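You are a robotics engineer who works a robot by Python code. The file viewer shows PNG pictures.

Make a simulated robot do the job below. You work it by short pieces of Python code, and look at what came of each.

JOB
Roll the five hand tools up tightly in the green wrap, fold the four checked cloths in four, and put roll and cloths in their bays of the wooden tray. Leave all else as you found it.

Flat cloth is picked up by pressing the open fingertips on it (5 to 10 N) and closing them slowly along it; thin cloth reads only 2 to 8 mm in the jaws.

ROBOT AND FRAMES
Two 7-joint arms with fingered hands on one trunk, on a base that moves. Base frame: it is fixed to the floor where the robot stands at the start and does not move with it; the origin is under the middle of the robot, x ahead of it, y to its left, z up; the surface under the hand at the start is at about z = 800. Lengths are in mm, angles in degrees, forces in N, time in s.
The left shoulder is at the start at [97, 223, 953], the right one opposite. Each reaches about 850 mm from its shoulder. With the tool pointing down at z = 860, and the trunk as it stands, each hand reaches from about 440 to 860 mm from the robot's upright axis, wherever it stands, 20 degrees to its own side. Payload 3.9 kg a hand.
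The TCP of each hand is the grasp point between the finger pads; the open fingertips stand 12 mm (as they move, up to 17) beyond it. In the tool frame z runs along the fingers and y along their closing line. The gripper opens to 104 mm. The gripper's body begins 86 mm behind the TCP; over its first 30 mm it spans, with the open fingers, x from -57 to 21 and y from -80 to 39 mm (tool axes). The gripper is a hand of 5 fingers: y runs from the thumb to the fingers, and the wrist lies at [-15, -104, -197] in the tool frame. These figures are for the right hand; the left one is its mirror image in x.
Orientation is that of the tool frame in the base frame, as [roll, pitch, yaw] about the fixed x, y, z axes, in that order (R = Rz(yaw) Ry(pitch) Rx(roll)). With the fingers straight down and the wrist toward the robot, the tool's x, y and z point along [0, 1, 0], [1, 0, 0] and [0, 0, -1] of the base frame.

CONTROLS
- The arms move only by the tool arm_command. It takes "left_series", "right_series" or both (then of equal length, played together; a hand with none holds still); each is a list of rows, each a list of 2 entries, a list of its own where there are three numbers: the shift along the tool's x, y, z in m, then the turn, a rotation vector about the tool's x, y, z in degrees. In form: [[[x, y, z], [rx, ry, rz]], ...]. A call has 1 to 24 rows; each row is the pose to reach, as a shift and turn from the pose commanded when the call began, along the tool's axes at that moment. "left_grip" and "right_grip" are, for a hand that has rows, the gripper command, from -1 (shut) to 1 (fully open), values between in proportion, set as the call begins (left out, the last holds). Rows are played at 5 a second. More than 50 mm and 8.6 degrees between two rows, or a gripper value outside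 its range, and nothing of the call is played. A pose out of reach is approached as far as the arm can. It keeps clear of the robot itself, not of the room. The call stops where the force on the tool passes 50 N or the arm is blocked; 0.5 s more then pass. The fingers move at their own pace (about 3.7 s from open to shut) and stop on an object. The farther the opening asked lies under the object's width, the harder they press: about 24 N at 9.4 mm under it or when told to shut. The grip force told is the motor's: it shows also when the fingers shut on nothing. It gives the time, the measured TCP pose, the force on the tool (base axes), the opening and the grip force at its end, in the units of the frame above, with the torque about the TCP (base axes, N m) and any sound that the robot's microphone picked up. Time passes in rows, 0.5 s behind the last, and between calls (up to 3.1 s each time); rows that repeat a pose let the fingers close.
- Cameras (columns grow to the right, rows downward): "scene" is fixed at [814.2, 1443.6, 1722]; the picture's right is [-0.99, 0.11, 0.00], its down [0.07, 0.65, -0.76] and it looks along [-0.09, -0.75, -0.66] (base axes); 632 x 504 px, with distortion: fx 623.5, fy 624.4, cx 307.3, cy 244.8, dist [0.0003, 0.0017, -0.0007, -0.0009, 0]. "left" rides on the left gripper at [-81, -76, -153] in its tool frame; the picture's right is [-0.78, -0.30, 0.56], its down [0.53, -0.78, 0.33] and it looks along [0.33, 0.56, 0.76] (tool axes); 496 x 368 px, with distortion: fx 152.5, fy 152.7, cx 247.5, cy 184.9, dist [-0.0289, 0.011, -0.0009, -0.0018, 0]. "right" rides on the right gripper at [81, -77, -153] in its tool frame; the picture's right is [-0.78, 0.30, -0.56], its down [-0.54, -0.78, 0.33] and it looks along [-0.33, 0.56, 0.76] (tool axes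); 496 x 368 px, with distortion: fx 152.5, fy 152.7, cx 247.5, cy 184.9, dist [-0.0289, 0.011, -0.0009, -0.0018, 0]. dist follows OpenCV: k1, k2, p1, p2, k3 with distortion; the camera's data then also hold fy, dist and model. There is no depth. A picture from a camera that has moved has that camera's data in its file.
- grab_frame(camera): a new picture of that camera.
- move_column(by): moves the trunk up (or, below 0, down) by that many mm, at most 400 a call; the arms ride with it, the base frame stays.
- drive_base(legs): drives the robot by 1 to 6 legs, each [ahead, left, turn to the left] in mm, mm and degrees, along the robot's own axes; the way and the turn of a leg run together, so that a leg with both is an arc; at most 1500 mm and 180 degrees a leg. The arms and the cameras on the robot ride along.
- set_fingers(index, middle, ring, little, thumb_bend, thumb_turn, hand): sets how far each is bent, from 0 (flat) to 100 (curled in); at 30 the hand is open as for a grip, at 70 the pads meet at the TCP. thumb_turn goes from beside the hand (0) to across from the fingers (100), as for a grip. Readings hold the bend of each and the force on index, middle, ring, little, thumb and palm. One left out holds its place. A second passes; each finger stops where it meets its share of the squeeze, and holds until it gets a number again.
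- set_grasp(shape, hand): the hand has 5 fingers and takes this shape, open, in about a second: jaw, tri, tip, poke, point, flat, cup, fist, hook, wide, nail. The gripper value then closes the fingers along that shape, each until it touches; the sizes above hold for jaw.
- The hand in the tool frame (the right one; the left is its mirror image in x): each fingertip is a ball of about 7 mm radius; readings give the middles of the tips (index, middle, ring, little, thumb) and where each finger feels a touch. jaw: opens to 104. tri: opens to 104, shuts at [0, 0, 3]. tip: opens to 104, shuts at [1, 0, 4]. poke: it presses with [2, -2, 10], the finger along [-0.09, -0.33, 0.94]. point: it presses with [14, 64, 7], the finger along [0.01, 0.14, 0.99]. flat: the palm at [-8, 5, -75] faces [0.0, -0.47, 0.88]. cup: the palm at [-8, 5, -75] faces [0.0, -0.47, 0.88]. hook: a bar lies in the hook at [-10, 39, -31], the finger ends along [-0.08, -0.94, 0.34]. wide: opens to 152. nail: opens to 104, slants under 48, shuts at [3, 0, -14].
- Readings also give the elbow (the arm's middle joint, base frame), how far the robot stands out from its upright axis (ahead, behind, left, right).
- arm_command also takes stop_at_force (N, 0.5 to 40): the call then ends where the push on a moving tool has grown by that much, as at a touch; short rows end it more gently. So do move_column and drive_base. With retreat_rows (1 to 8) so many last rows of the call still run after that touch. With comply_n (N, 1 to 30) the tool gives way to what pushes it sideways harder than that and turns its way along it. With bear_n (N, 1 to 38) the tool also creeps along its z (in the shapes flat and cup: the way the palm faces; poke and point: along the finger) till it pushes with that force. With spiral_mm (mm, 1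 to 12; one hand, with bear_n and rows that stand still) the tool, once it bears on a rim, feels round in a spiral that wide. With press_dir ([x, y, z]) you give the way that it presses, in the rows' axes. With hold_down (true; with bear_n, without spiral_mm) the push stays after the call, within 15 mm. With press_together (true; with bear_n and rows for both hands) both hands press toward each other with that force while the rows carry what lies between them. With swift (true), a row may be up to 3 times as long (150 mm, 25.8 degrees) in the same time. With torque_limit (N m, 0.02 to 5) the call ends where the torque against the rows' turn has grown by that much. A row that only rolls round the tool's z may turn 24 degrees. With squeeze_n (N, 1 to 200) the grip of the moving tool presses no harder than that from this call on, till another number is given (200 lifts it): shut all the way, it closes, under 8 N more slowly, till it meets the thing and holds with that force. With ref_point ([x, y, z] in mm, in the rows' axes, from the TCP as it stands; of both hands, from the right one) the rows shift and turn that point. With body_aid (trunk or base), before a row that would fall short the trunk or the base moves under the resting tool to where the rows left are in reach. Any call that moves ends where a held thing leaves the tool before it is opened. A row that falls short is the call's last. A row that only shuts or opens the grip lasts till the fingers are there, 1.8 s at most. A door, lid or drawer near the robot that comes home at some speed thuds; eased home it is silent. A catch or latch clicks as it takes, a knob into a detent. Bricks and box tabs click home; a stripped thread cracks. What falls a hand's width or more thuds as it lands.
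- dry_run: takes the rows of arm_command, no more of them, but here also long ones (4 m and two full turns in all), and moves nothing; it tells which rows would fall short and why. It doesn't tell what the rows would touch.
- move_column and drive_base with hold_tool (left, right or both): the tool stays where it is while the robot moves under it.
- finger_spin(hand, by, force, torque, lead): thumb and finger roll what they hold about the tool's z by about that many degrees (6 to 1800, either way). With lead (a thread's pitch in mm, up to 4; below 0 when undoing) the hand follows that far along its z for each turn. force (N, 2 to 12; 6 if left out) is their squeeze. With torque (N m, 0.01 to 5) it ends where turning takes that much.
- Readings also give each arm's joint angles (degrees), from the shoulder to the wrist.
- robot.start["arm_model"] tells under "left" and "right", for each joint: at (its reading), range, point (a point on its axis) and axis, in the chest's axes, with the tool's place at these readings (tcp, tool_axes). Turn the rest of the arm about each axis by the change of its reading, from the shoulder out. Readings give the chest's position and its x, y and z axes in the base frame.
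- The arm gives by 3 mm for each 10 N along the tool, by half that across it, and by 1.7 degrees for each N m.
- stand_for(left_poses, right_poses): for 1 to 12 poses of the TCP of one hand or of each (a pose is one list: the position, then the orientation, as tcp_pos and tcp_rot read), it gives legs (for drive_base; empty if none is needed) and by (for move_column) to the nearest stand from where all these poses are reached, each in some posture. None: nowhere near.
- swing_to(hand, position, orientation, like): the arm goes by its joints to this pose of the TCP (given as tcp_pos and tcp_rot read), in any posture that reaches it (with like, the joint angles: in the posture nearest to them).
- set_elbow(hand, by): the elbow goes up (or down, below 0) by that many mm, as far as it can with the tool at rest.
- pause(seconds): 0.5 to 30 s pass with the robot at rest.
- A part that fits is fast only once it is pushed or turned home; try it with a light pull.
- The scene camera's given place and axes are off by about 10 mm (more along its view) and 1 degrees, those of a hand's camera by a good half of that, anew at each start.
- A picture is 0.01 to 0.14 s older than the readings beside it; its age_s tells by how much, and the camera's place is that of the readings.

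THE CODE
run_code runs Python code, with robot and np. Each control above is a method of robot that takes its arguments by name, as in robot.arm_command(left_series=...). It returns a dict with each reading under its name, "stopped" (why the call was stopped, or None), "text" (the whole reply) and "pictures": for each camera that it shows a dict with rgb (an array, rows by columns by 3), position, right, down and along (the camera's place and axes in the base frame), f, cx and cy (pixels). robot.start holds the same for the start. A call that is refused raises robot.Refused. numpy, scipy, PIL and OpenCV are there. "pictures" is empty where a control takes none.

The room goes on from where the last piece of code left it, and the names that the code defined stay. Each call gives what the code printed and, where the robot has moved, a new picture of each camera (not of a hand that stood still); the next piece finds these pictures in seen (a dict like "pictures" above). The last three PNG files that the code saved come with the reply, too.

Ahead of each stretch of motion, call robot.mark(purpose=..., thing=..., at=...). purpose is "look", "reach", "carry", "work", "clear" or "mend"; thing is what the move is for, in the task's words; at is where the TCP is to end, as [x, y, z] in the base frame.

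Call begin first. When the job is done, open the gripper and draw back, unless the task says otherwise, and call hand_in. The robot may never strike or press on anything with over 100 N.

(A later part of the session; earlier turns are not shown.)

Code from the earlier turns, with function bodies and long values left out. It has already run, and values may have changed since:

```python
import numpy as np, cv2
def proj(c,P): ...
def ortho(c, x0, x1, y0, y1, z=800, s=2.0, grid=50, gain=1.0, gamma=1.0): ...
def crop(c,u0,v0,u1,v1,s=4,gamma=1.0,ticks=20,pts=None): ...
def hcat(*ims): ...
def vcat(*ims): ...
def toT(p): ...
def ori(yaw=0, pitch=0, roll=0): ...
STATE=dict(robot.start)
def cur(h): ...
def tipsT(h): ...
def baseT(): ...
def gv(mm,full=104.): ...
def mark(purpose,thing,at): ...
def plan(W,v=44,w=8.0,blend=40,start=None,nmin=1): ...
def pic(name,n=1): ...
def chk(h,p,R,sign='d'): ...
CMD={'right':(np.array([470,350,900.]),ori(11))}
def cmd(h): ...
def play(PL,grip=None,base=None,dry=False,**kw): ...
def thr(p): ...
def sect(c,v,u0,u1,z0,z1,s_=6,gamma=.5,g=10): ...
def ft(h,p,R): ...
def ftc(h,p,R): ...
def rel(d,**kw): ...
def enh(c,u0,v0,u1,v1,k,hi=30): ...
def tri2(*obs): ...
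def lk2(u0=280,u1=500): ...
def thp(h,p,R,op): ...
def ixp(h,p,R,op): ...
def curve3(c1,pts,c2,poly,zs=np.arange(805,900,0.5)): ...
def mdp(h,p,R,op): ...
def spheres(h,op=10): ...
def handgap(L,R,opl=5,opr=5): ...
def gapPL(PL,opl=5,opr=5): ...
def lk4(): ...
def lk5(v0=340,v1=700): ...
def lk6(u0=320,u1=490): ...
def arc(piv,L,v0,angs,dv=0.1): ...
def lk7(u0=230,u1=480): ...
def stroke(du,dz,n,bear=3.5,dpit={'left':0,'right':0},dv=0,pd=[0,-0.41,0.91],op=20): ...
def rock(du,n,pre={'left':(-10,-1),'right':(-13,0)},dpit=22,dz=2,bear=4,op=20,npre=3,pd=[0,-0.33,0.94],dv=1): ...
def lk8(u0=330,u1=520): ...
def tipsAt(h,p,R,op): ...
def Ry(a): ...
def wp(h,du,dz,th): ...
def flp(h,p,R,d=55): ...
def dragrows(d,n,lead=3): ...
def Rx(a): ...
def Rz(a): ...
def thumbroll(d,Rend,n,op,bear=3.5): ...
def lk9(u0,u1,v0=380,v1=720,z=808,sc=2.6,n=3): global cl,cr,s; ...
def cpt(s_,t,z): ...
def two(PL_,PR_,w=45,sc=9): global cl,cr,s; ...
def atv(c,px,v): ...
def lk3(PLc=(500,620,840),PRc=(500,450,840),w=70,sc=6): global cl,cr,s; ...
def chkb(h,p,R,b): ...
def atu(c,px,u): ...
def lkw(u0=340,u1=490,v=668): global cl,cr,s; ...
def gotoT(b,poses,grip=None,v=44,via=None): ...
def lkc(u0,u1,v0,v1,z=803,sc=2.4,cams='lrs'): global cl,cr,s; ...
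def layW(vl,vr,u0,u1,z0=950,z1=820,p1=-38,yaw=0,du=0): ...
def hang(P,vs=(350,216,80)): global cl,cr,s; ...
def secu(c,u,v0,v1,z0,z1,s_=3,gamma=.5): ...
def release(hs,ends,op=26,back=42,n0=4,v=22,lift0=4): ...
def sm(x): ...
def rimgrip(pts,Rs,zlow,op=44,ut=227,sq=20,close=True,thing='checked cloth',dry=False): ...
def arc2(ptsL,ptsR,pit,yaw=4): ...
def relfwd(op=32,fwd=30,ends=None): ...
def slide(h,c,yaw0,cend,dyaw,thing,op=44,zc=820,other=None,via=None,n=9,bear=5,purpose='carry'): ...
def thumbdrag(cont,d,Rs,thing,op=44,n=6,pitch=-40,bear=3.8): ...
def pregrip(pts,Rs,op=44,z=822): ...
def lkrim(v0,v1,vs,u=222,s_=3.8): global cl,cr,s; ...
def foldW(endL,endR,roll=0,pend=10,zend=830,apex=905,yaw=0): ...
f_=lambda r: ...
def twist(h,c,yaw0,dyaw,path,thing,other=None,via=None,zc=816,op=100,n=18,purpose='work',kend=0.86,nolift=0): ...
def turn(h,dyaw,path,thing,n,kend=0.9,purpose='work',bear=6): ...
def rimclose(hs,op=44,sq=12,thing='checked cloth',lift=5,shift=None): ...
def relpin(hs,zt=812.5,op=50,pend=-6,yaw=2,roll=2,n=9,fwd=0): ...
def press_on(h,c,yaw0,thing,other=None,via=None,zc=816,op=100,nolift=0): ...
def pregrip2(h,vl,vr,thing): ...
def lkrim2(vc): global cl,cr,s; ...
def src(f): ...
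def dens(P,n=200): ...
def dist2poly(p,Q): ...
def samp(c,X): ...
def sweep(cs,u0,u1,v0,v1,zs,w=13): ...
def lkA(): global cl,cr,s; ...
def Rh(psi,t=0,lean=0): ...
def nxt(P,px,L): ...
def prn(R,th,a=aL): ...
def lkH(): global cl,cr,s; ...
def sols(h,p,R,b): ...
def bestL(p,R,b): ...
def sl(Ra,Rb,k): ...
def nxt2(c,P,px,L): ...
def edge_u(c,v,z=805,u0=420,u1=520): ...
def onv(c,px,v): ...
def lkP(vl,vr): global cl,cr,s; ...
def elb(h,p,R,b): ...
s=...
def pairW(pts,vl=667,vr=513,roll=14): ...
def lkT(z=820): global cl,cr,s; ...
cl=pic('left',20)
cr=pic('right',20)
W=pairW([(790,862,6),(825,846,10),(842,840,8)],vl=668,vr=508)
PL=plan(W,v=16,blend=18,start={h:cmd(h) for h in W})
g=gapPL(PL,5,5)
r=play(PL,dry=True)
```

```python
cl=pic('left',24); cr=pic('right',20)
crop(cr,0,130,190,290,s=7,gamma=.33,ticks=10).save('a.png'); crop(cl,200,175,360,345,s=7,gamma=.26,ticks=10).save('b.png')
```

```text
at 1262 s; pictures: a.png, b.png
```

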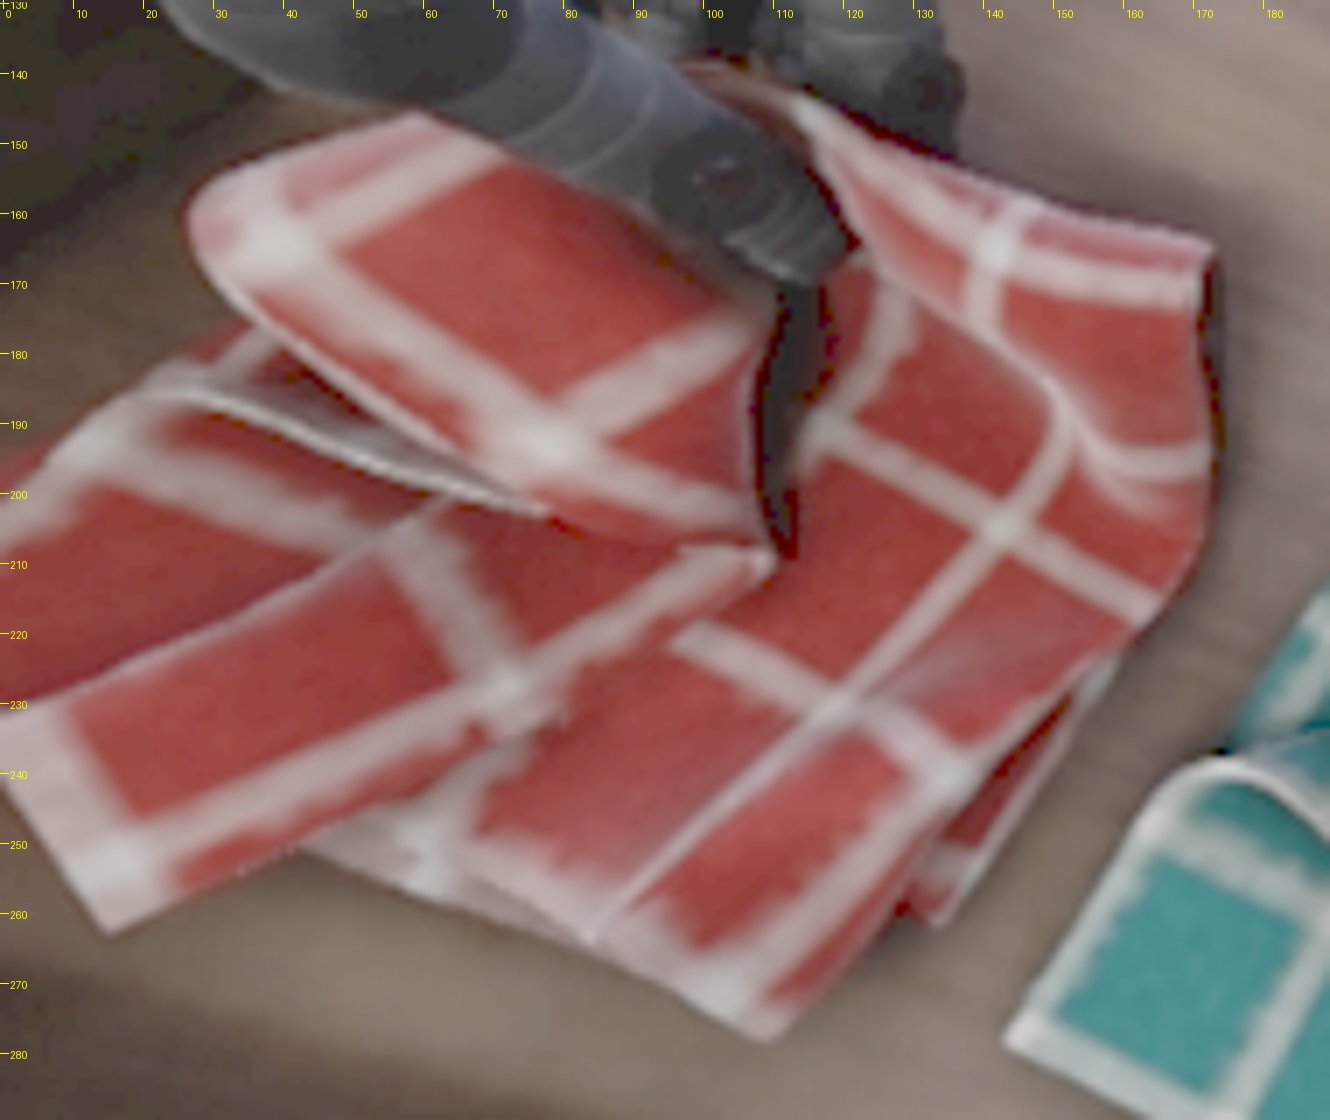

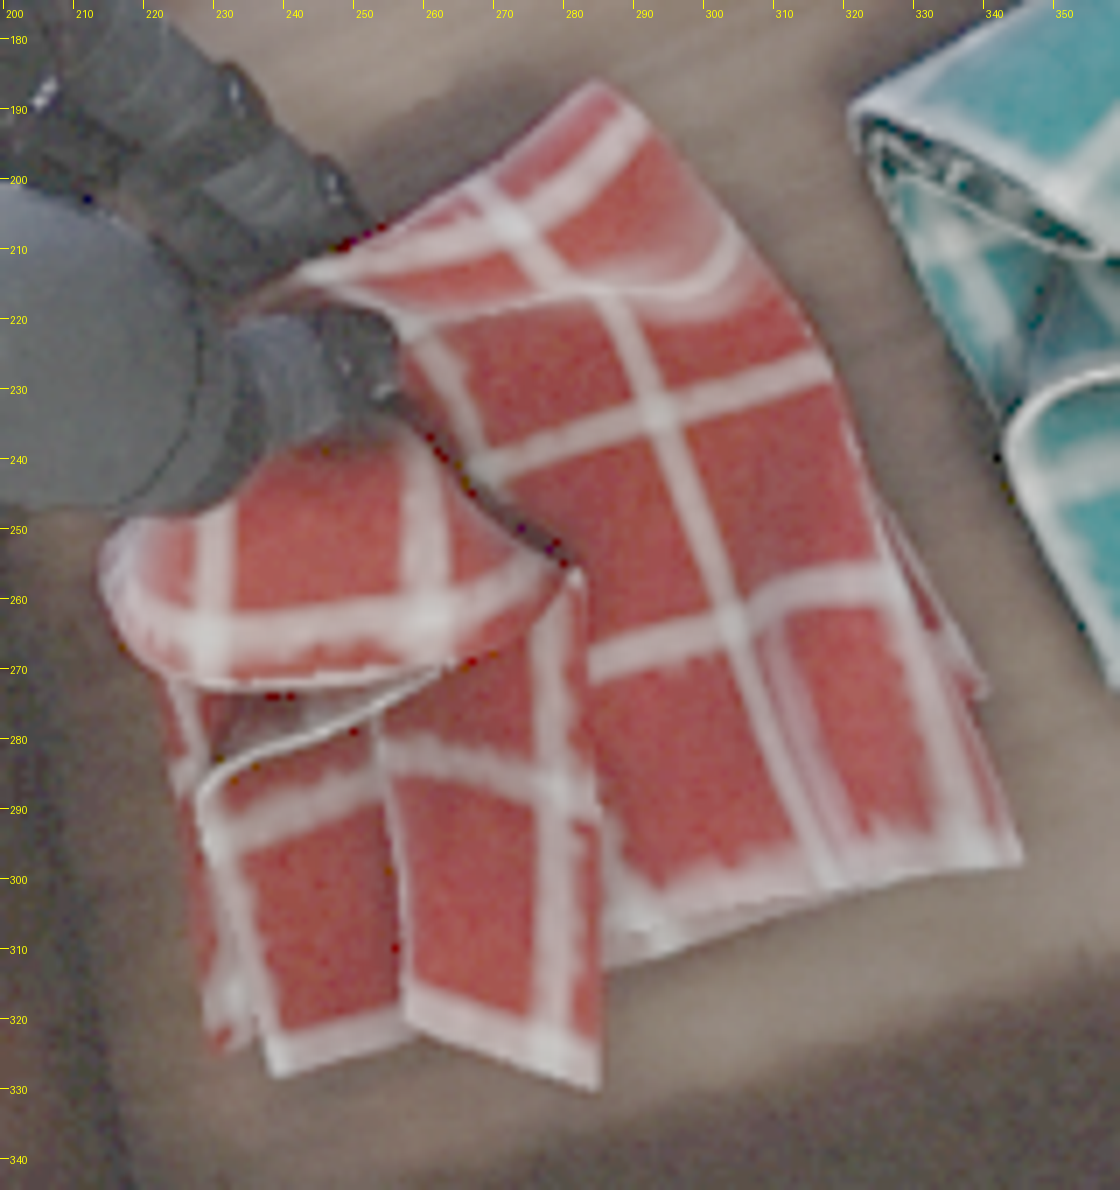

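```python
print(tri2((cl,362,279.5),(cr,143,278.5)),tri2((cl,345.5,297.5),(cr,109,278.5)),tri2((cl,340.5,273),(cr,134,262)))
PL=relpin(['left','right'],zt=830,pend=-3,yaw=0,roll=14,op=46,fwd=12)
print(gapPL(PL,46,46)); r=play(PL,dry=True)
if 'every row is in reach' in r['text']:
    mark('clear','folded red and teal checked cloths',PL['left'][-1][0]); play(PL,grip={'left':gv(46),'right':gv(46)})
    print(tipsT('left')[[0,4]],tipsT('right')[[0,4]]); lkT(822)
```

```text
(array([738.4, 583.1, 803.8]), [0.2, 0.2]) (array([733.1, 608.1, 817.8]), [0.0, 0.0]) (array([750.3, 599.5, 806.4]), [0.3, 0.3])
(np.float64(32.8), 34, 34)
dry 9 every row is in reach
left fingertips at the last pose, as now bent (base frame): [[1043.0, 355.0, 832.0], [1047.0, 372.0, 827.0], [1049.0, 389.0, 828.0], [1056.0, 406.0, 836.0], [1031.0, 365.0, 831.0]]
right fingertips at the last pose, as now bent (base frame): [[997.0, 218.0, 833.0], [992.0, 201.0, 827.0], [984.0, 186.0, 827.0], [981.0, 168.0, 836.0], [983.0, 213.0, 830.0]]
left T [878.7 667.3 834.9] ypr [ -0.1  -3.1 -13.8] F [-0.3  0.2 -0.1] gap 44.8 gf 0.1 ff [0.0, 0.0, 0.1, 0.0, 0.0, 0.0] q [ 80.   5. -65.  29.  57. -45.  28.]
right T [878.8 507.1 834.6] ypr [ 0.1 -3.  14.1] F [-0.2 -0.6 -1.2] gap 44.8 gf 0.1 ff [0.1, 0.0, 0.1, 0.1, 0.0, 0.0] q [ 83.   7. -81.  29.  74. -41.  28.]
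[[908.5 660.2 834.5]
 [847.8 666.8 830.4]] [[909.  513.4 833.3]
 [847.6 507.5 830.5]]
at 1263 s; pictures: scene, right, left, a.png
```

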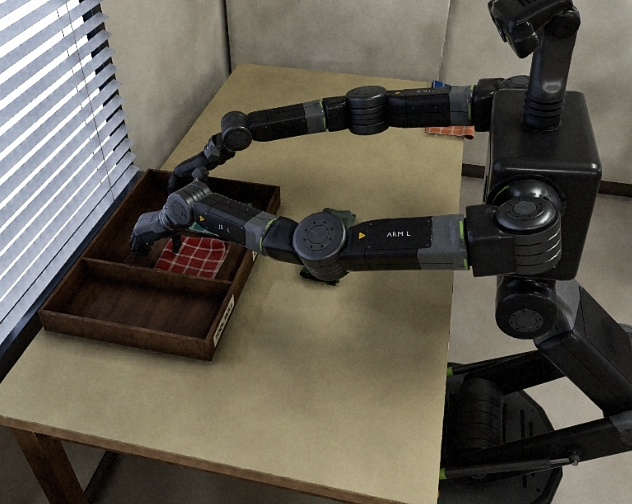

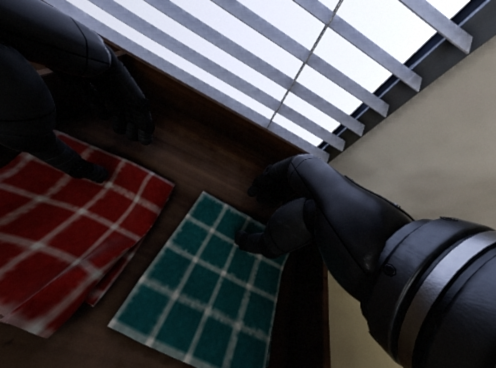

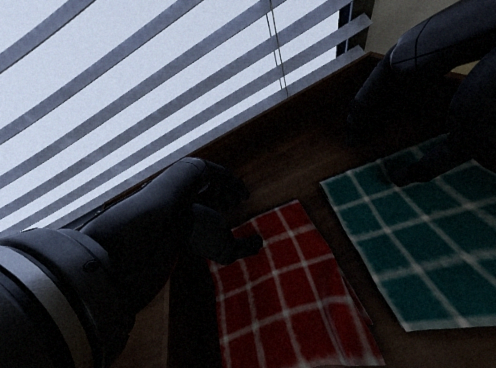

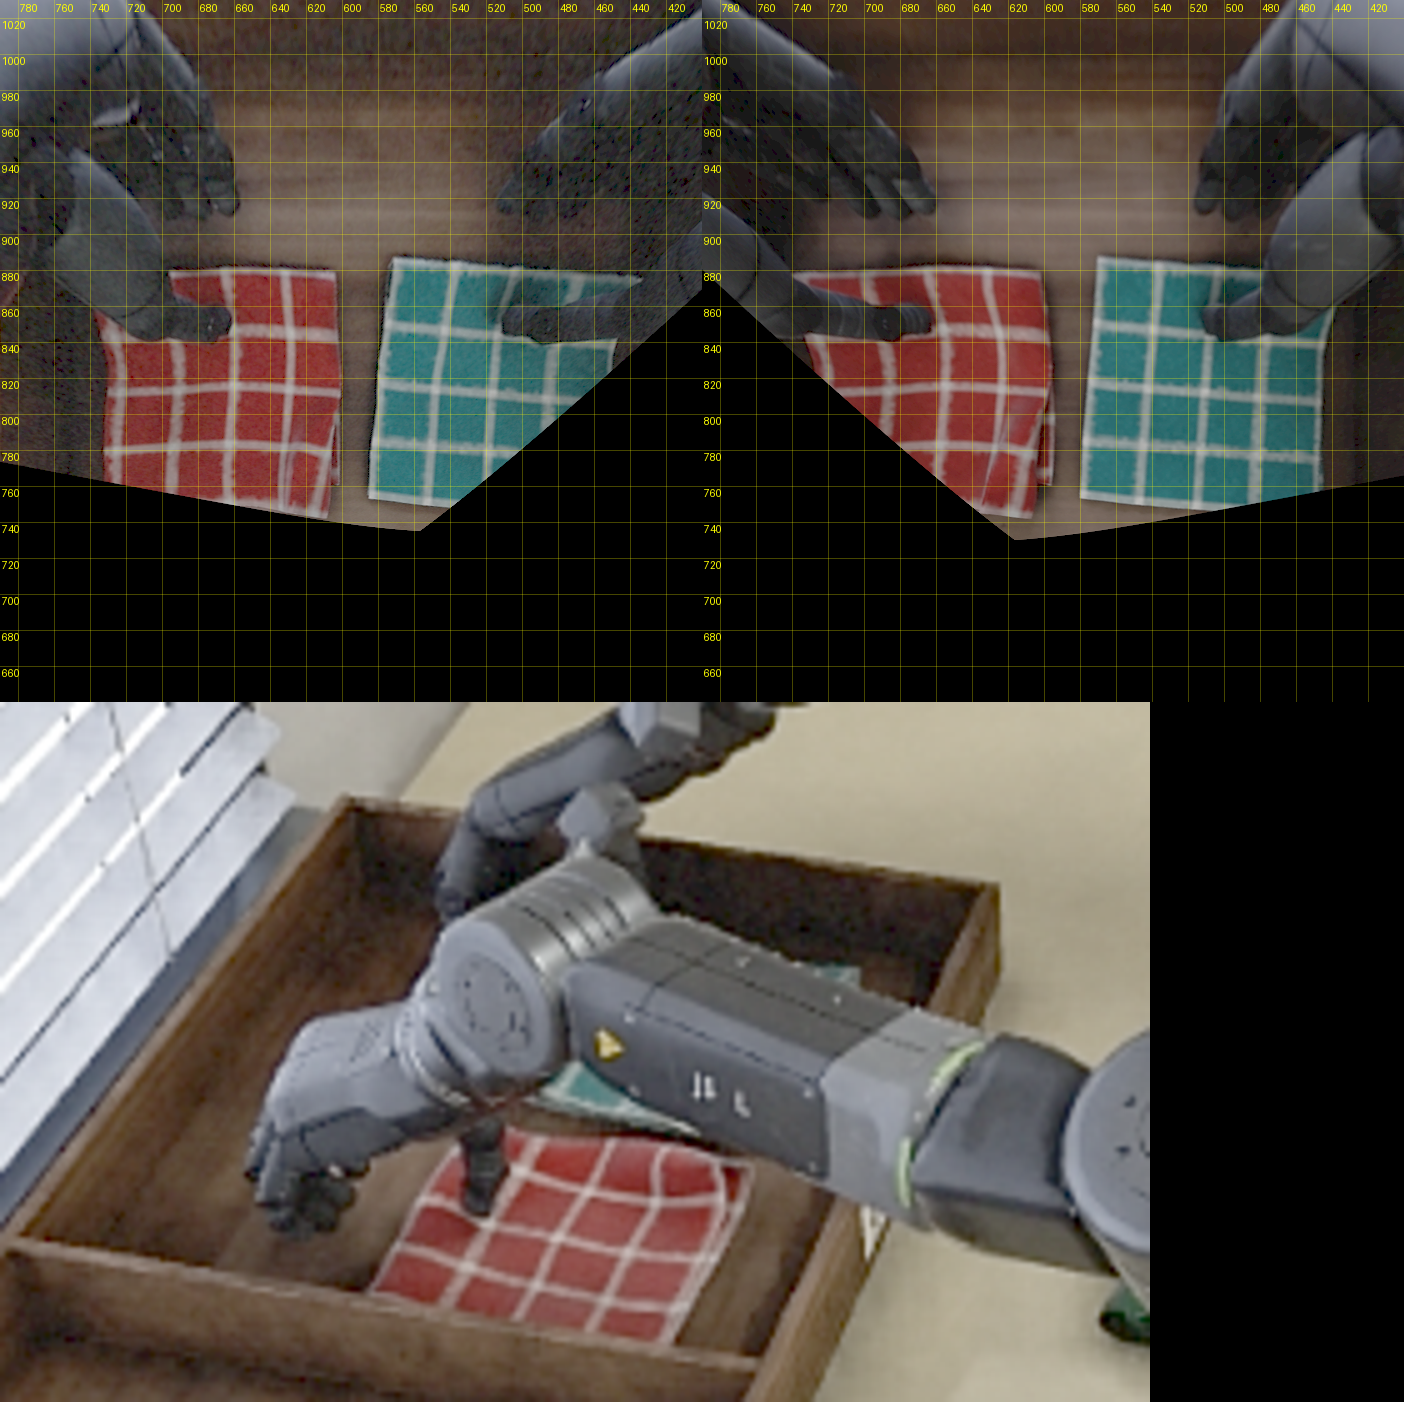

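```python
for u in (915,925,935):
    for pt in (-32,-40,-46):
        print(u,pt,f_(chk('left',*thp('left',(u,668,817),ori(0,pt,-14),20))),f_(chk('right',*thp('right',(u,514,817),ori(0,pt,14),20))))
def traygap(h,p,R,op):
    S=spheres(h,op); X=p+S[:,:3]@R.T
    B=[((675,410,800),(686,927,856)),((1012,410,800),(1026,927,856)),((675,408,800),(1026,421,856)),((675,760,800),(1026,772,856)),((675,916,800),(1026,928,856))]
    d=np.array([np.linalg.norm(np.maximum(0,np.maximum(np.array(a)-X,X-np.array(b))),axis=1)-S[:,3] for a,b in B]); i,j=np.unravel_index(d.argmin(),d.shape)
    return round(float(d.min()),1),int(i),int(j)
for u,pt in ((818,-22),(818,-30),(925,-40),(925,-46)):
    print(u,pt,traygap('left',*thp('left',(u,668,817),ori(0,pt,-14),20),20),traygap('right',*thp('right',(u,514,817),ori(0,pt,14),20),20))
```

```text
915 -32 (28, [73, 6, -72, 30, 13, -14, 68]) (27, [77, 6, -89, 29, 12, -12, 86])
915 -40 (31, [75, 9, -92, 34, -30, -17, 128]) (31, [75, 9, -91, 34, -31, -16, 127])
915 -46 (31, [70, 9, -80, 35, -53, -19, 137]) (31, [70, 9, -81, 34, -55, -19, 139])
925 -32 (16, [69, -5, -18, 18, 19, -12, 7]) (14, [77, 1, -85, 17, 31, -6, 63])
925 -40 (23, [66, 2, -49, 26, -33, -7, 88]) (23, [74, 5, -88, 25, -41, -12, 135])
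925 -46 (24, [64, 2, -47, 27, -88, -9, 140]) (23, [68, 4, -68, 26, -75, -13, 147])
935 -32 None None
935 -40 None None
935 -46 None None
818 -22 (23.2, 3, 17) (24.1, 2, 17)
818 -30 (25.9, 3, 17) (26.7, 2, 17)
925 -40 (11.0, 3, 28) (11.5, 2, 28)
925 -46 (-5.4, 3, 28) (-4.8, 2, 28)
at 1263 s; pictures: none, as the robot has not moved
```

```python
Rs={'left':ori(0,-36,-14),'right':ori(0,-36,14)}; vv={'left':667,'right':514}
print([traygap(h,*thp(h,(u,vv[h],815),Rs[h],24),24) for h in Rs for u in (815,870,924)])
W={h:[thp(h,(838,vv[h],842),ori(0,-18,-14 if h=='left' else 14),36),thp(h,(817,vv[h],838),Rs[h],24),thp(h,(816,vv[h],826),Rs[h],24)] for h in Rs}
PL=plan(W,v=16,blend=8,start={h:cmd(h) for h in W}); g=gapPL(PL,24,24); print(g,len(PL['left']),min(traygap(h,p,R,30)[0] for h in PL for p,R in PL[h])); r=play(PL,dry=True)
if 'every row is in reach' in r['text'] and g[0]>15 and min(traygap(h,*thp(h,(816,vv[h],815),Rs[h],24),24)[0] for h in Rs)>5:
    mark('reach','folded red and teal checked cloths',PL['left'][-1][0]); play(PL,grip={h:gv(24) for h in Rs})
    rel({h:[0,0,814-tipsT(h)[4][2]] for h in Rs},v=5,stop_at_force=2.5); CMD.clear()
    print(tipsT('left')[4],tipsT('right')[4])
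```

```text
[(23.3, 0, 27), (15.8, 0, 28), (22.2, 3, 28), (23.3, 0, 27), (15.8, 0, 28), (22.2, 2, 28)]
(np.float64(27.3), 34, 34) 7 24.7
dry 7 every row is in reach
left fingertips at the last pose, as now bent (base frame): [[1018.0, 364.0, 856.0], [1026.0, 379.0, 853.0], [1032.0, 394.0, 854.0], [1034.0, 412.0, 861.0], [974.0, 384.0, 820.0]]
right fingertips at the last pose, as now bent (base frame): [[975.0, 229.0, 857.0], [972.0, 212.0, 853.0], [967.0, 195.0, 854.0], [959.0, 181.0, 862.0], [926.0, 238.0, 820.0]]
left T [830.3 667.4 840.9] ypr [  0.1 -36.  -14. ] F [-0.2 -0.4  0.7] gap 22.8 gf 0.1 ff [0.0, 0.0, 0.0, 0.0, 0.0, 0.0] q [ 59.  24. -65.  76.  -7. -37.  81.]
right T [830.1 511.9 841.2] ypr [ -0.3 -36.2  14.2] F [-1.1 -0.4 -2.1] gap 23.1 gf 0.0 ff [0.1, 0.1, 0.0, 0.0, 0.0, 0.0] q [ 69.  27. -82.  76.  -8. -37.  97.]
STOPPED: stopped in row 4 (left hand): the force on the tool changed by as much as was asked; the commanded pose now lies on the row's line, as far along as the tool got
left T [830.  667.3 831.2] ypr [  0.1 -36.  -14. ] F [-0.  -0.2  2. ] gap 24.1 gf 0.0 ff [0.1, 0.1, 0.1, 0.0, 0.0, 0.0] q [ 58.  24. -66.  75.  -9. -36.  83.]
right T [829.8 512.  831.3] ypr [ -0.2 -36.   14.1] F [-1.3 -0.1 -1.5] gap 24.8 gf 0.0 ff [0.0, 0.0, 0.0, 0.0, 0.0, 0.0] q [ 67.  27. -82.  75. -10. -36.  98.]
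[816.3 666.6 816.4] [815.4 512.6 816.9]
at 1268 s; pictures: scene, right, left
```

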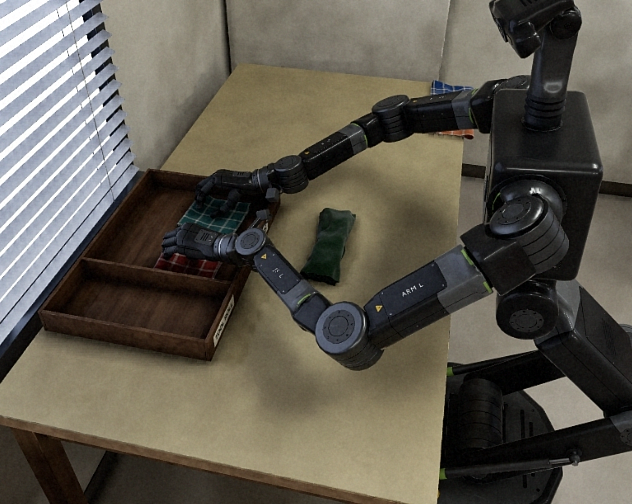

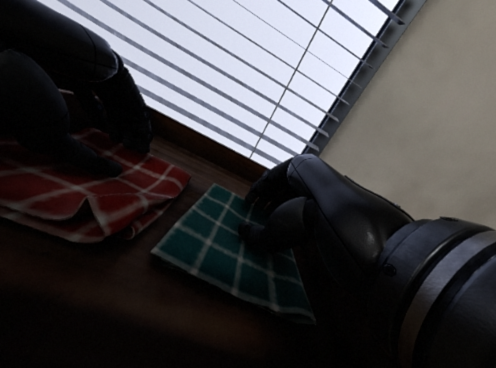

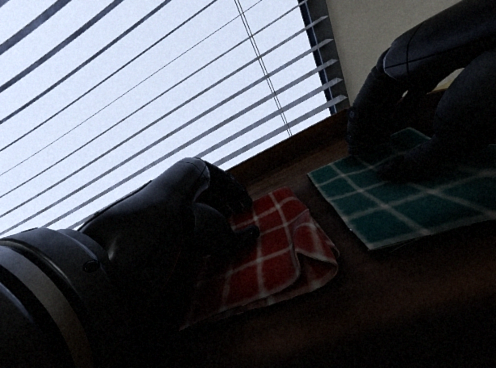

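```python
cl=pic('left',24); cr=pic('right',24)
vcat(crop(cr,0,120,200,260,s=6,gamma=.27,ticks=10),crop(cl,170,175,370,340,s=6,gamma=.22,ticks=10)).save('a.png')
```

```text
at 1268 s; pictures: a.png
```

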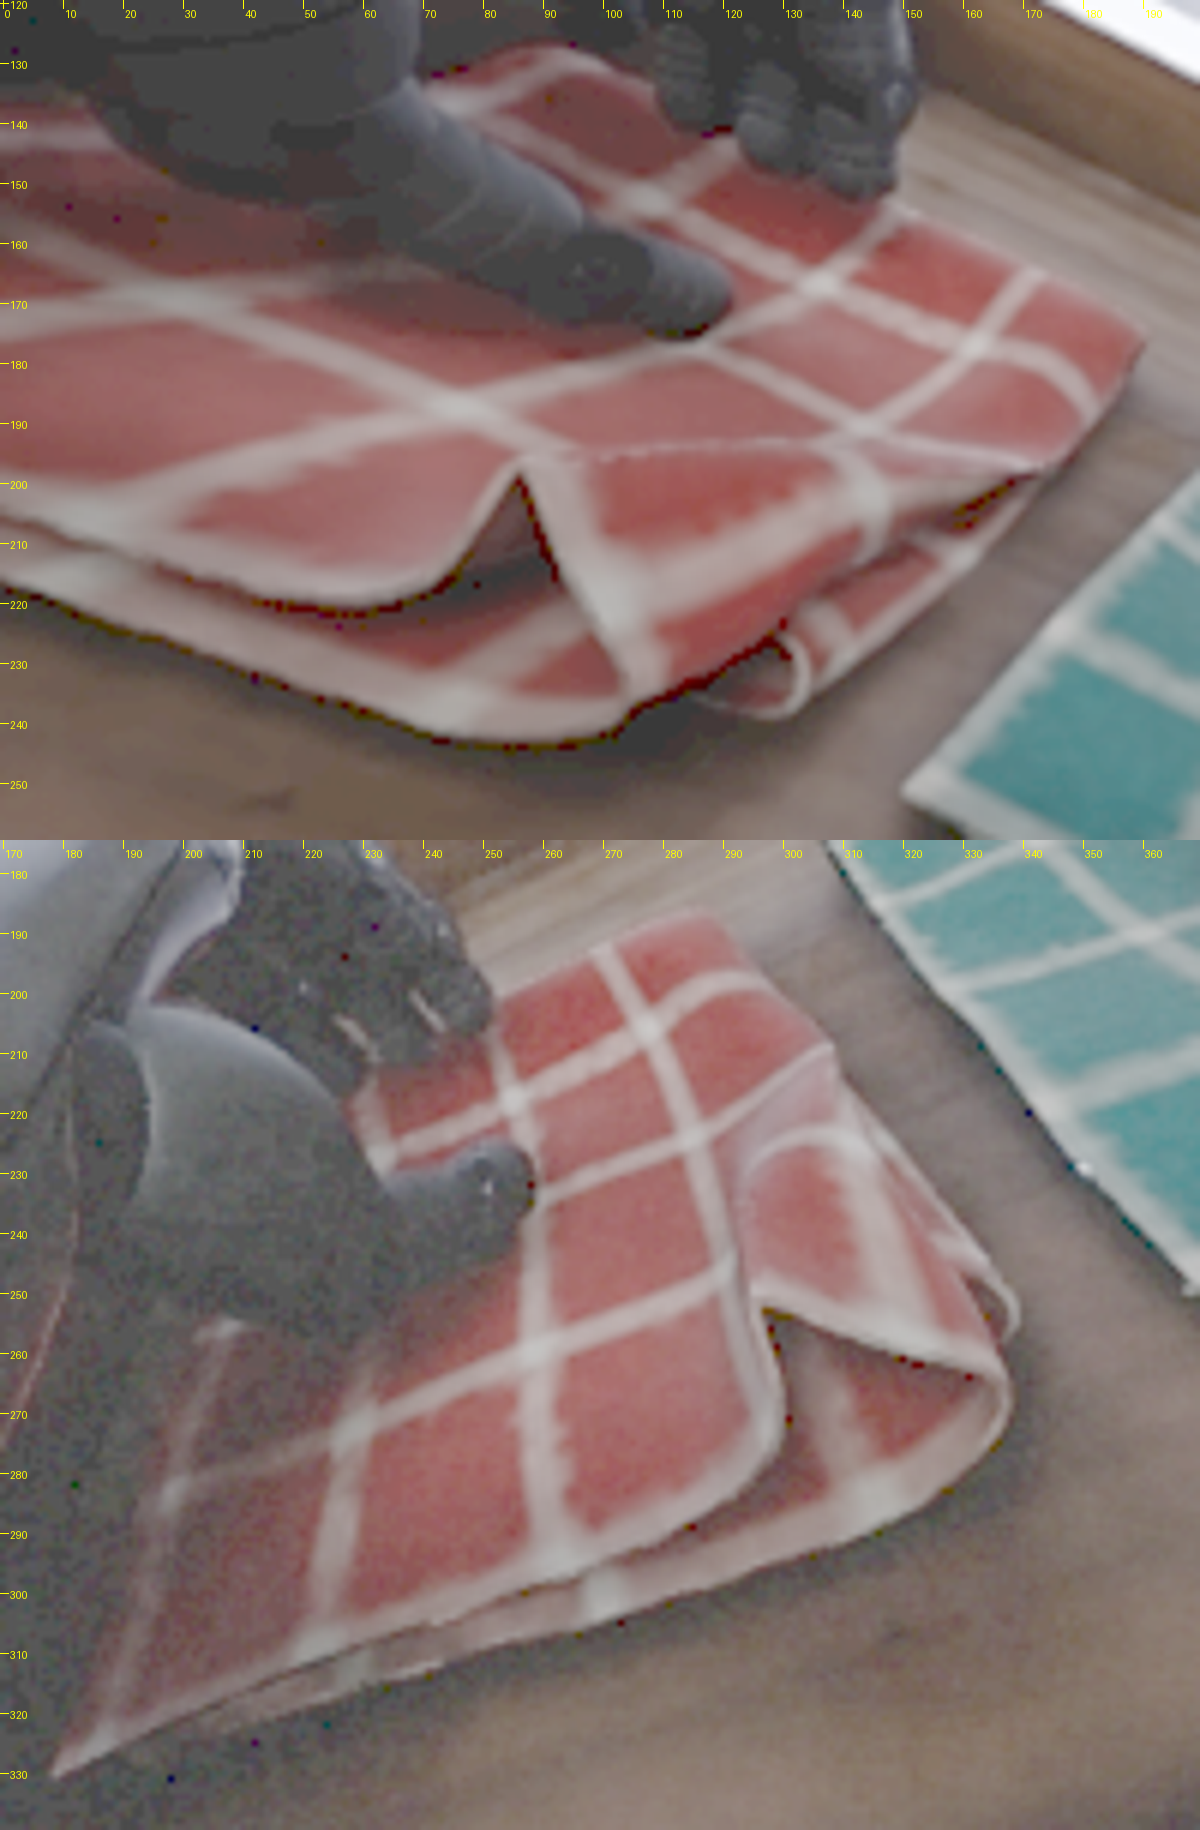

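```python
a=np.radians(36)
PLd=dragrows({'left':(107,1),'right':(107,1)},7,lead=2)
mark('carry','folded red and teal checked cloths',PLd['left'][-1][0]); play(PLd,bear_n=3.8,press_dir=[0,-np.sin(a),np.cos(a)]); CMD.clear()
print(tipsT('left')[4],tipsT('right')[4]); lkT(818)
```

```text
left T [936.6 667.4 831.3] ypr [  0.2 -35.9 -14.3] F [-1.5 -0.6  4.7] gap 24.8 gf 0.0 ff [0.0, 0.0, 0.0, 0.0, 0.1, 0.1] q [ 71.   2. -65.  24.  -6.  -9.  79.]
right T [937.2 515.5 830.2] ypr [ -0.3 -36.   14.5] F [-3.5  0.   6.4] gap 24.1 gf 0.1 ff [0.1, 0.0, 0.0, 0.0, 0.0, 0.1] q [ 74.   3. -76.  22. -13.  -7.  98.]
[922.2 666.2 817.1] [923.5 516.3 817.2]
at 1270 s; pictures: scene, right, left, a.png
```

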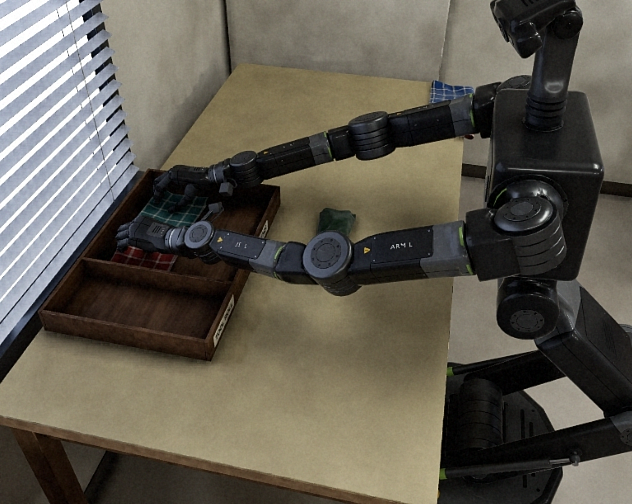

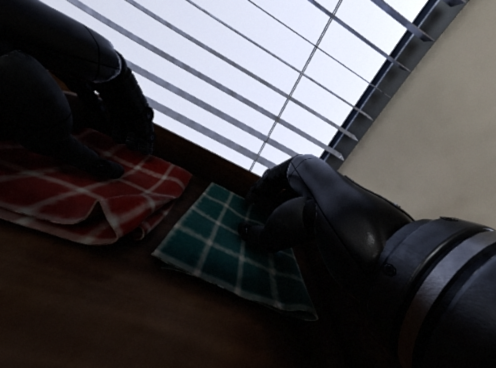

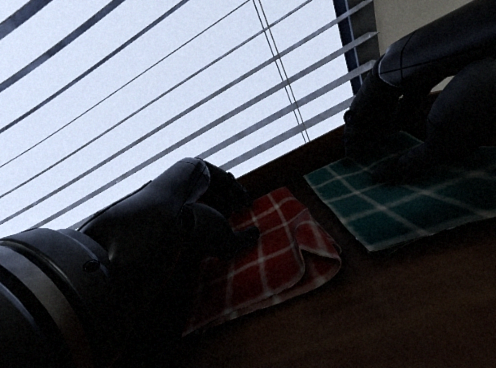

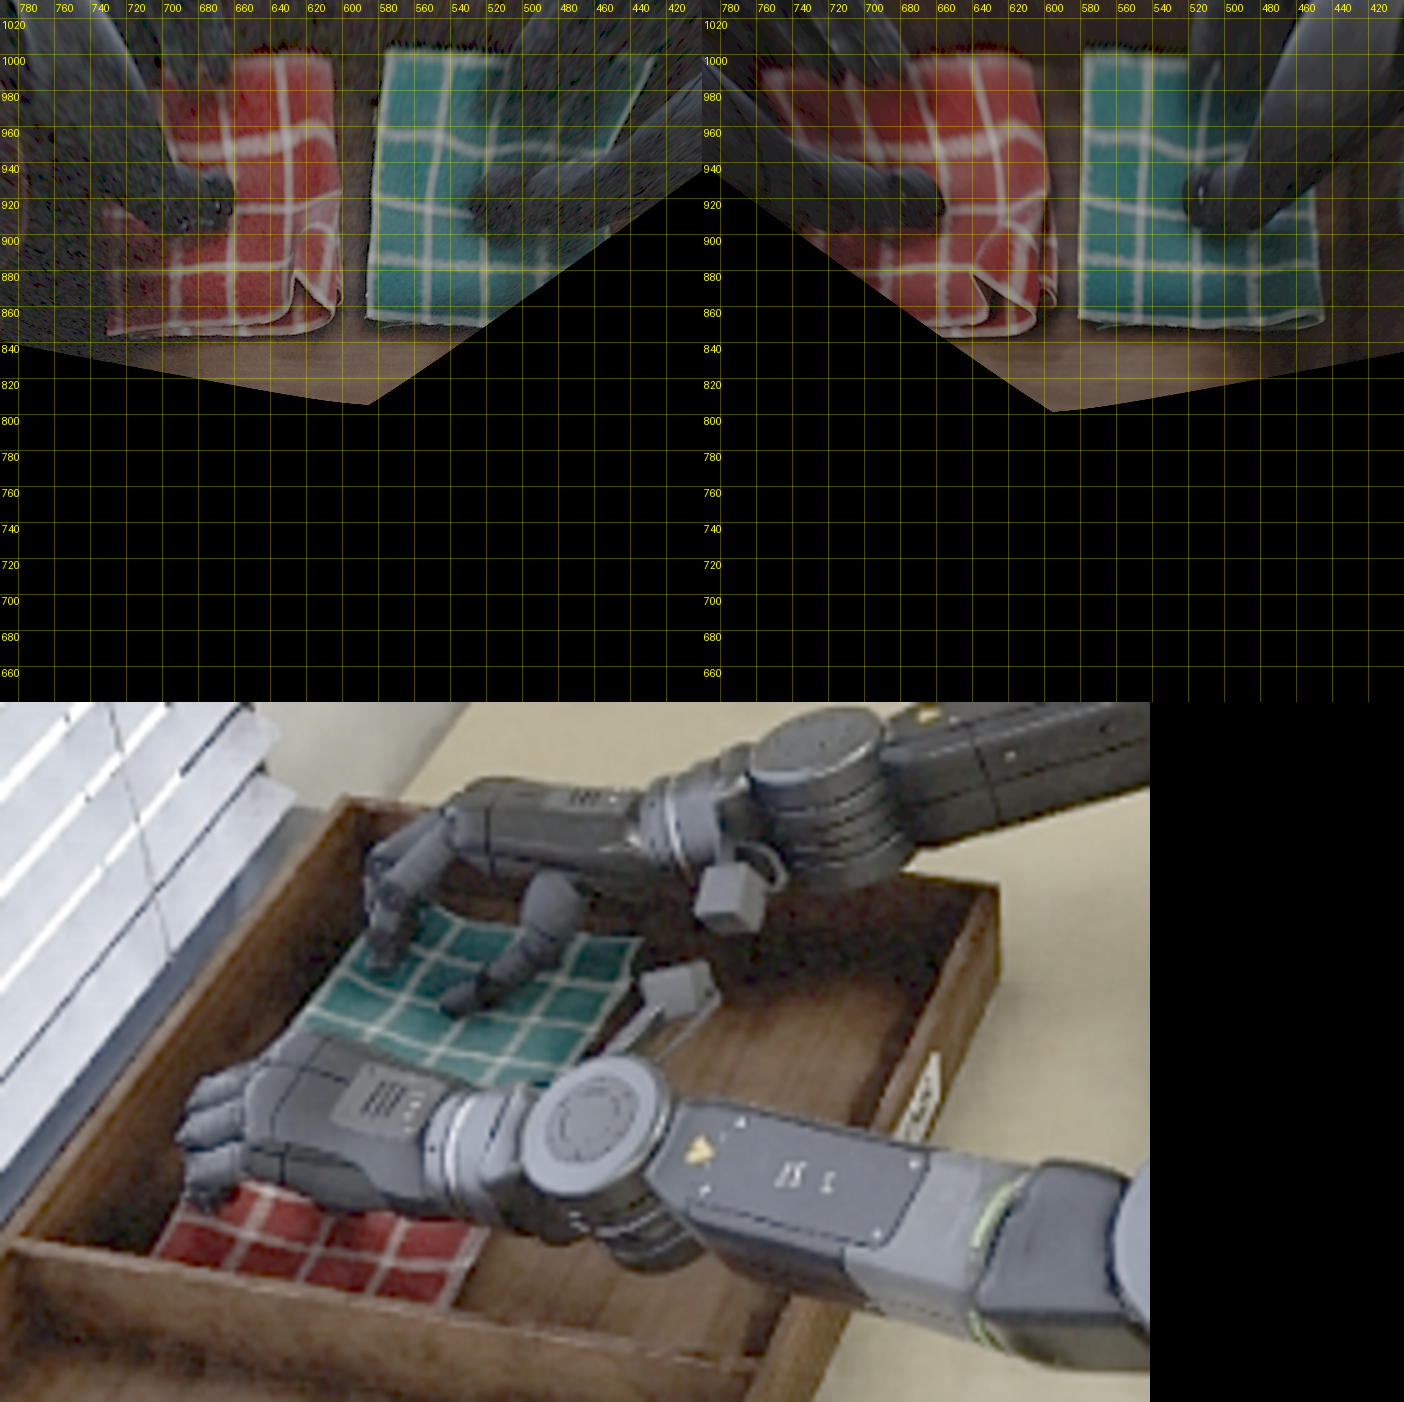

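```python
print(tri2((cl,299,249),(cr,99,202)))
pr,Rr=cmd('right'); RL=ori(0,-32,-14)
W={'left':[thp('left',(918,664,842),Rs['left'],24),thp('left',(872,634,852),RL,24),thp('left',(866,629,838),RL,24),thp('left',(866,624,820.5),RL,24)],
   'right':[(pr+[-4,-3,30],Rr),(np.array([860,470,900.]),ori(0,-32,16)),(np.array([810,440,930.]),ori(0,-28,14))]}
PL=plan(W,v=14,blend=8,start={h:cmd(h) for h in W}); g=gapPL(PL,24,24); print(g,len(PL['left']),min(traygap(h,p,R,24)[0] for h in PL for p,R in PL[h])); r=play(PL,dry=True)
if 'every row is in reach' in r['text'] and g[0]>15:
    mark('work','folded red checked cloth',PL['left'][-1][0]); play(PL); print(tipsT('left')[4])
    cl=pic('left',20); cr=pic('right',16); c=proj(cr,np.array([[880,630,820.]]))[0].astype(int)
    hcat(crop(cr,c[0]-50,c[1]-45,c[0]+50,c[1]+45,s=7,gamma=.3,ticks=10),crop(cl,190,170,330,290,s=5.2,gamma=.24,ticks=10)).save('a.png')
```

```text
(array([863.6, 626.9, 832.2]), [0.2, 0.2])
(np.float64(25.5), 34, 34) 15 28.6
dry 15 every row is in reach
left fingertips at the last pose, as now bent (base frame): [[1047.0, 310.0, 840.0], [1054.0, 325.0, 837.0], [1059.0, 341.0, 837.0], [1063.0, 359.0, 845.0], [1017.0, 326.0, 819.0]]
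right fingertips at the last pose, as now bent (base frame): [[925.0, 169.0, 933.0], [922.0, 152.0, 929.0], [917.0, 136.0, 929.0], [911.0, 121.0, 938.0], [892.0, 173.0, 915.0]]
left T [882.2 624.8 832.7] ypr [  0.1 -32.3 -13.8] F [-0.5  0.   2.2] gap 22.0 gf 0.0 ff [0.1, 0.1, 0.0, 0.1, 0.0, 0.0] q [ 68.  11. -71.  53.   0. -30.  80.]
right T [809.7 439.8 926. ] ypr [ -0.1 -28.3  13.9] F [-1.  -0.4 -1.8] gap 24.1 gf 0.2 ff [0.1, 0.0, 0.0, 0.1, 0.0, 0.0] q [ 88.  41. -94.  89.  23. -37.  85.]
[866.9 623.6 819.5]
at 1274 s; pictures: scene, right, left, a.png
```

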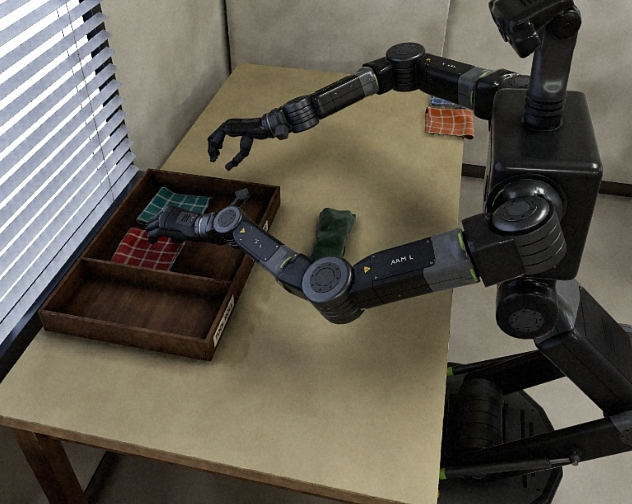

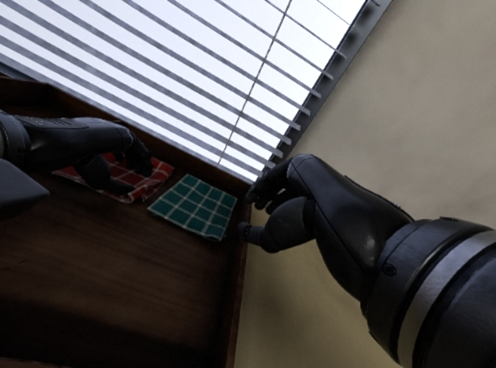

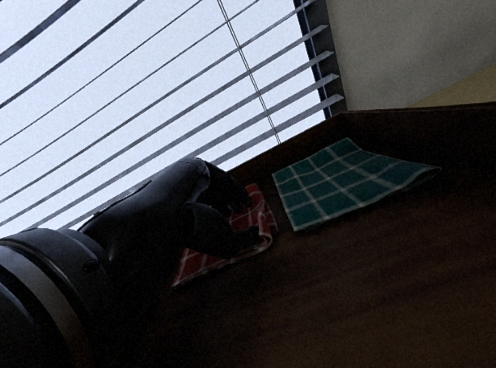

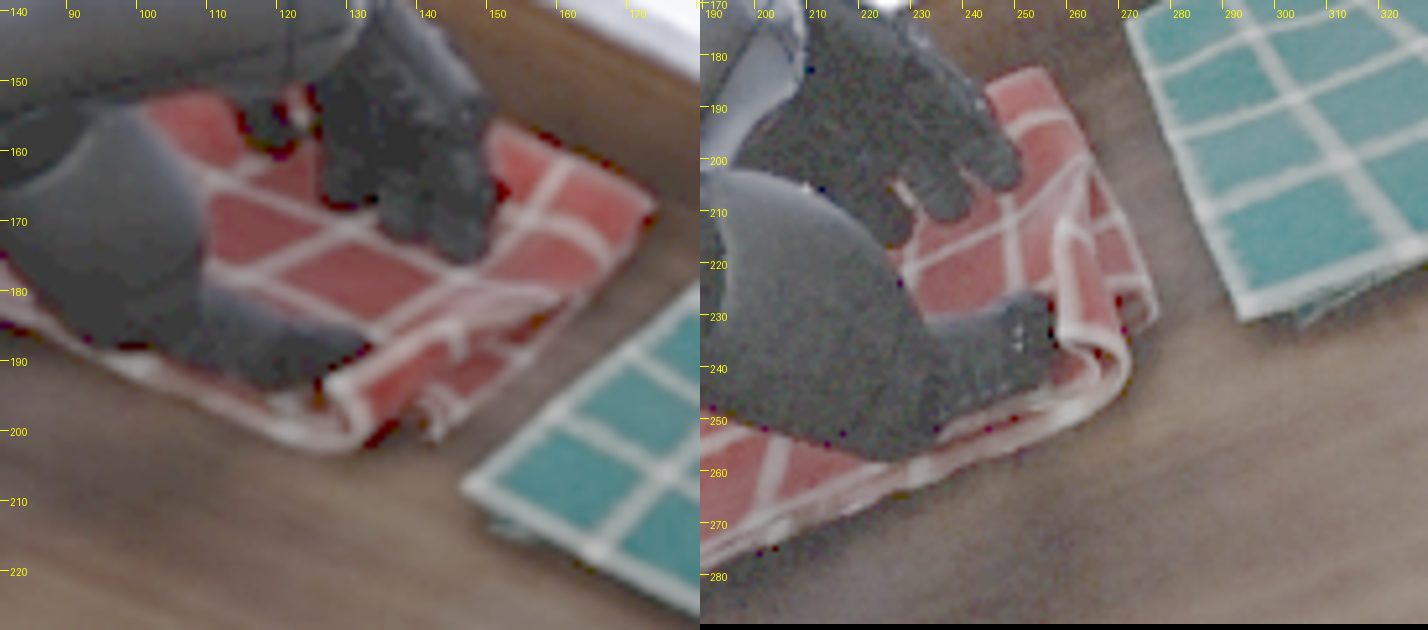

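```python
lkT(); 
s=pic('scene',6)
crop(s,0,60,632,440,s=2,gamma=.5,ticks=0).save('b.png')
print(baseT(), cur('left'), cur('right')); print(toT(STATE['left_elbow']),toT(STATE['right_elbow']))
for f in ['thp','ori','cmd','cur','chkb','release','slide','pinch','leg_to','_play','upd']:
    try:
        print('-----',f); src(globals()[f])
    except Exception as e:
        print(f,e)
```

```text
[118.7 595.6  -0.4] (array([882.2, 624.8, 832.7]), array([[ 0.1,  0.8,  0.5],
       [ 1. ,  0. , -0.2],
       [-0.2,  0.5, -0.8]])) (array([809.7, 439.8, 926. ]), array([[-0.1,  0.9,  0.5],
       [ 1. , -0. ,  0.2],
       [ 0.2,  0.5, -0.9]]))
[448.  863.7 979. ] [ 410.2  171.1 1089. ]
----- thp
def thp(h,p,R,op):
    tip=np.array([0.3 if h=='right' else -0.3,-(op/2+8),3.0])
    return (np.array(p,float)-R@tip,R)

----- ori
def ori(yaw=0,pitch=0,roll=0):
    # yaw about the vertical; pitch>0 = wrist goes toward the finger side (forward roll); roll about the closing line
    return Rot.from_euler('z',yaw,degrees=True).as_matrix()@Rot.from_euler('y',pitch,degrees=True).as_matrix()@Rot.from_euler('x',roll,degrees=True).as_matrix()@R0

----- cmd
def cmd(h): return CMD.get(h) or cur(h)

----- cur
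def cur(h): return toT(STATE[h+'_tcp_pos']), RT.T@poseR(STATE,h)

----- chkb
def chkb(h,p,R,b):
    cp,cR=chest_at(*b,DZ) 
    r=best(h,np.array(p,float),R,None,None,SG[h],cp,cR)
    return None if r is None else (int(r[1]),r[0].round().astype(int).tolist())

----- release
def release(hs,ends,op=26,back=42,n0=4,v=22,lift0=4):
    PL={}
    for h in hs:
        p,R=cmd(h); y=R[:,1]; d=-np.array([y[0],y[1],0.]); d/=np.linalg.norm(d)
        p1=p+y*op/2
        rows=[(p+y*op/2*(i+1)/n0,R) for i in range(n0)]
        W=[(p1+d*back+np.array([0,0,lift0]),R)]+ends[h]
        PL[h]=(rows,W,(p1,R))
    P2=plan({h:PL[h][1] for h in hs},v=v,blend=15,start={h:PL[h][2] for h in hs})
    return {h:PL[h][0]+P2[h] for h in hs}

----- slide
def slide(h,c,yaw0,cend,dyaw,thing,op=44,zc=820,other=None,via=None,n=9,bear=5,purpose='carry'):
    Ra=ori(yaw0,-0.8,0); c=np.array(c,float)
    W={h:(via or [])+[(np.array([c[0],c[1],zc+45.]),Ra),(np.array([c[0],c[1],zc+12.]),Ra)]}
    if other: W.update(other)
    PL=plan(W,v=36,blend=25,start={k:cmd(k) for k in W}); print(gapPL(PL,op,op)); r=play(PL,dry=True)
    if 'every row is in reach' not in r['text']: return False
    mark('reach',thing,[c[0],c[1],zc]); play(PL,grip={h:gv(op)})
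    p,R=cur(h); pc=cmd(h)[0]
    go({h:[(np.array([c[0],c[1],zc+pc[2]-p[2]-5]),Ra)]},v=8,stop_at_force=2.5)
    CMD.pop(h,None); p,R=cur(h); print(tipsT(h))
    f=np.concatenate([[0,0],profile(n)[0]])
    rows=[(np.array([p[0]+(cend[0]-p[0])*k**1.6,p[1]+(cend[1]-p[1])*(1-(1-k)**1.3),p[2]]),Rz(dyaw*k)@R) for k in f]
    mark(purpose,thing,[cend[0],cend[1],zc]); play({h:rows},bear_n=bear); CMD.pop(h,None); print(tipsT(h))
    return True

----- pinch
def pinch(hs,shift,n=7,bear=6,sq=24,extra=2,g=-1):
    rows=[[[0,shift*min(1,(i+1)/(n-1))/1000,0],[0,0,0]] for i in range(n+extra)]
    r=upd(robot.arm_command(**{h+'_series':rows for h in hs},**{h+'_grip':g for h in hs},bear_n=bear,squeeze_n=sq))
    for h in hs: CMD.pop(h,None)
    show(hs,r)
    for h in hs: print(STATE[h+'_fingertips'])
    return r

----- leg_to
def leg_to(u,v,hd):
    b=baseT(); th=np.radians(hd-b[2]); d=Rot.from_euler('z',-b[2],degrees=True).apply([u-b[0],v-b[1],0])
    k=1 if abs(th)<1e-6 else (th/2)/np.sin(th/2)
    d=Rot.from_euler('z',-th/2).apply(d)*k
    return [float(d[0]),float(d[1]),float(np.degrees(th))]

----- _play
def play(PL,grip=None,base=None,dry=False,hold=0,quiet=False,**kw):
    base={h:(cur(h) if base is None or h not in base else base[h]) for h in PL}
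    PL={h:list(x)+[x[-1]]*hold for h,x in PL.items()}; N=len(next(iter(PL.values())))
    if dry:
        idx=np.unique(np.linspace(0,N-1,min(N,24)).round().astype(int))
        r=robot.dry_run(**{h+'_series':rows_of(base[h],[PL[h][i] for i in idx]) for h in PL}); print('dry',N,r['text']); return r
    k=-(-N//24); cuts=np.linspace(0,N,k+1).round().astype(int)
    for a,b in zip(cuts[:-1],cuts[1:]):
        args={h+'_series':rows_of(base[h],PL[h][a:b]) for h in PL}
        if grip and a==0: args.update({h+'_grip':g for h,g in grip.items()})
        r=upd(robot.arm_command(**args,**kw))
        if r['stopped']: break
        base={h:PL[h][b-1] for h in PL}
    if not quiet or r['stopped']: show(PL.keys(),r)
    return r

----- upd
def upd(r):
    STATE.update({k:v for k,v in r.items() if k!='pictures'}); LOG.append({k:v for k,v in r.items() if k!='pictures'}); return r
at 1274 s; pictures: a.png, b.png
```

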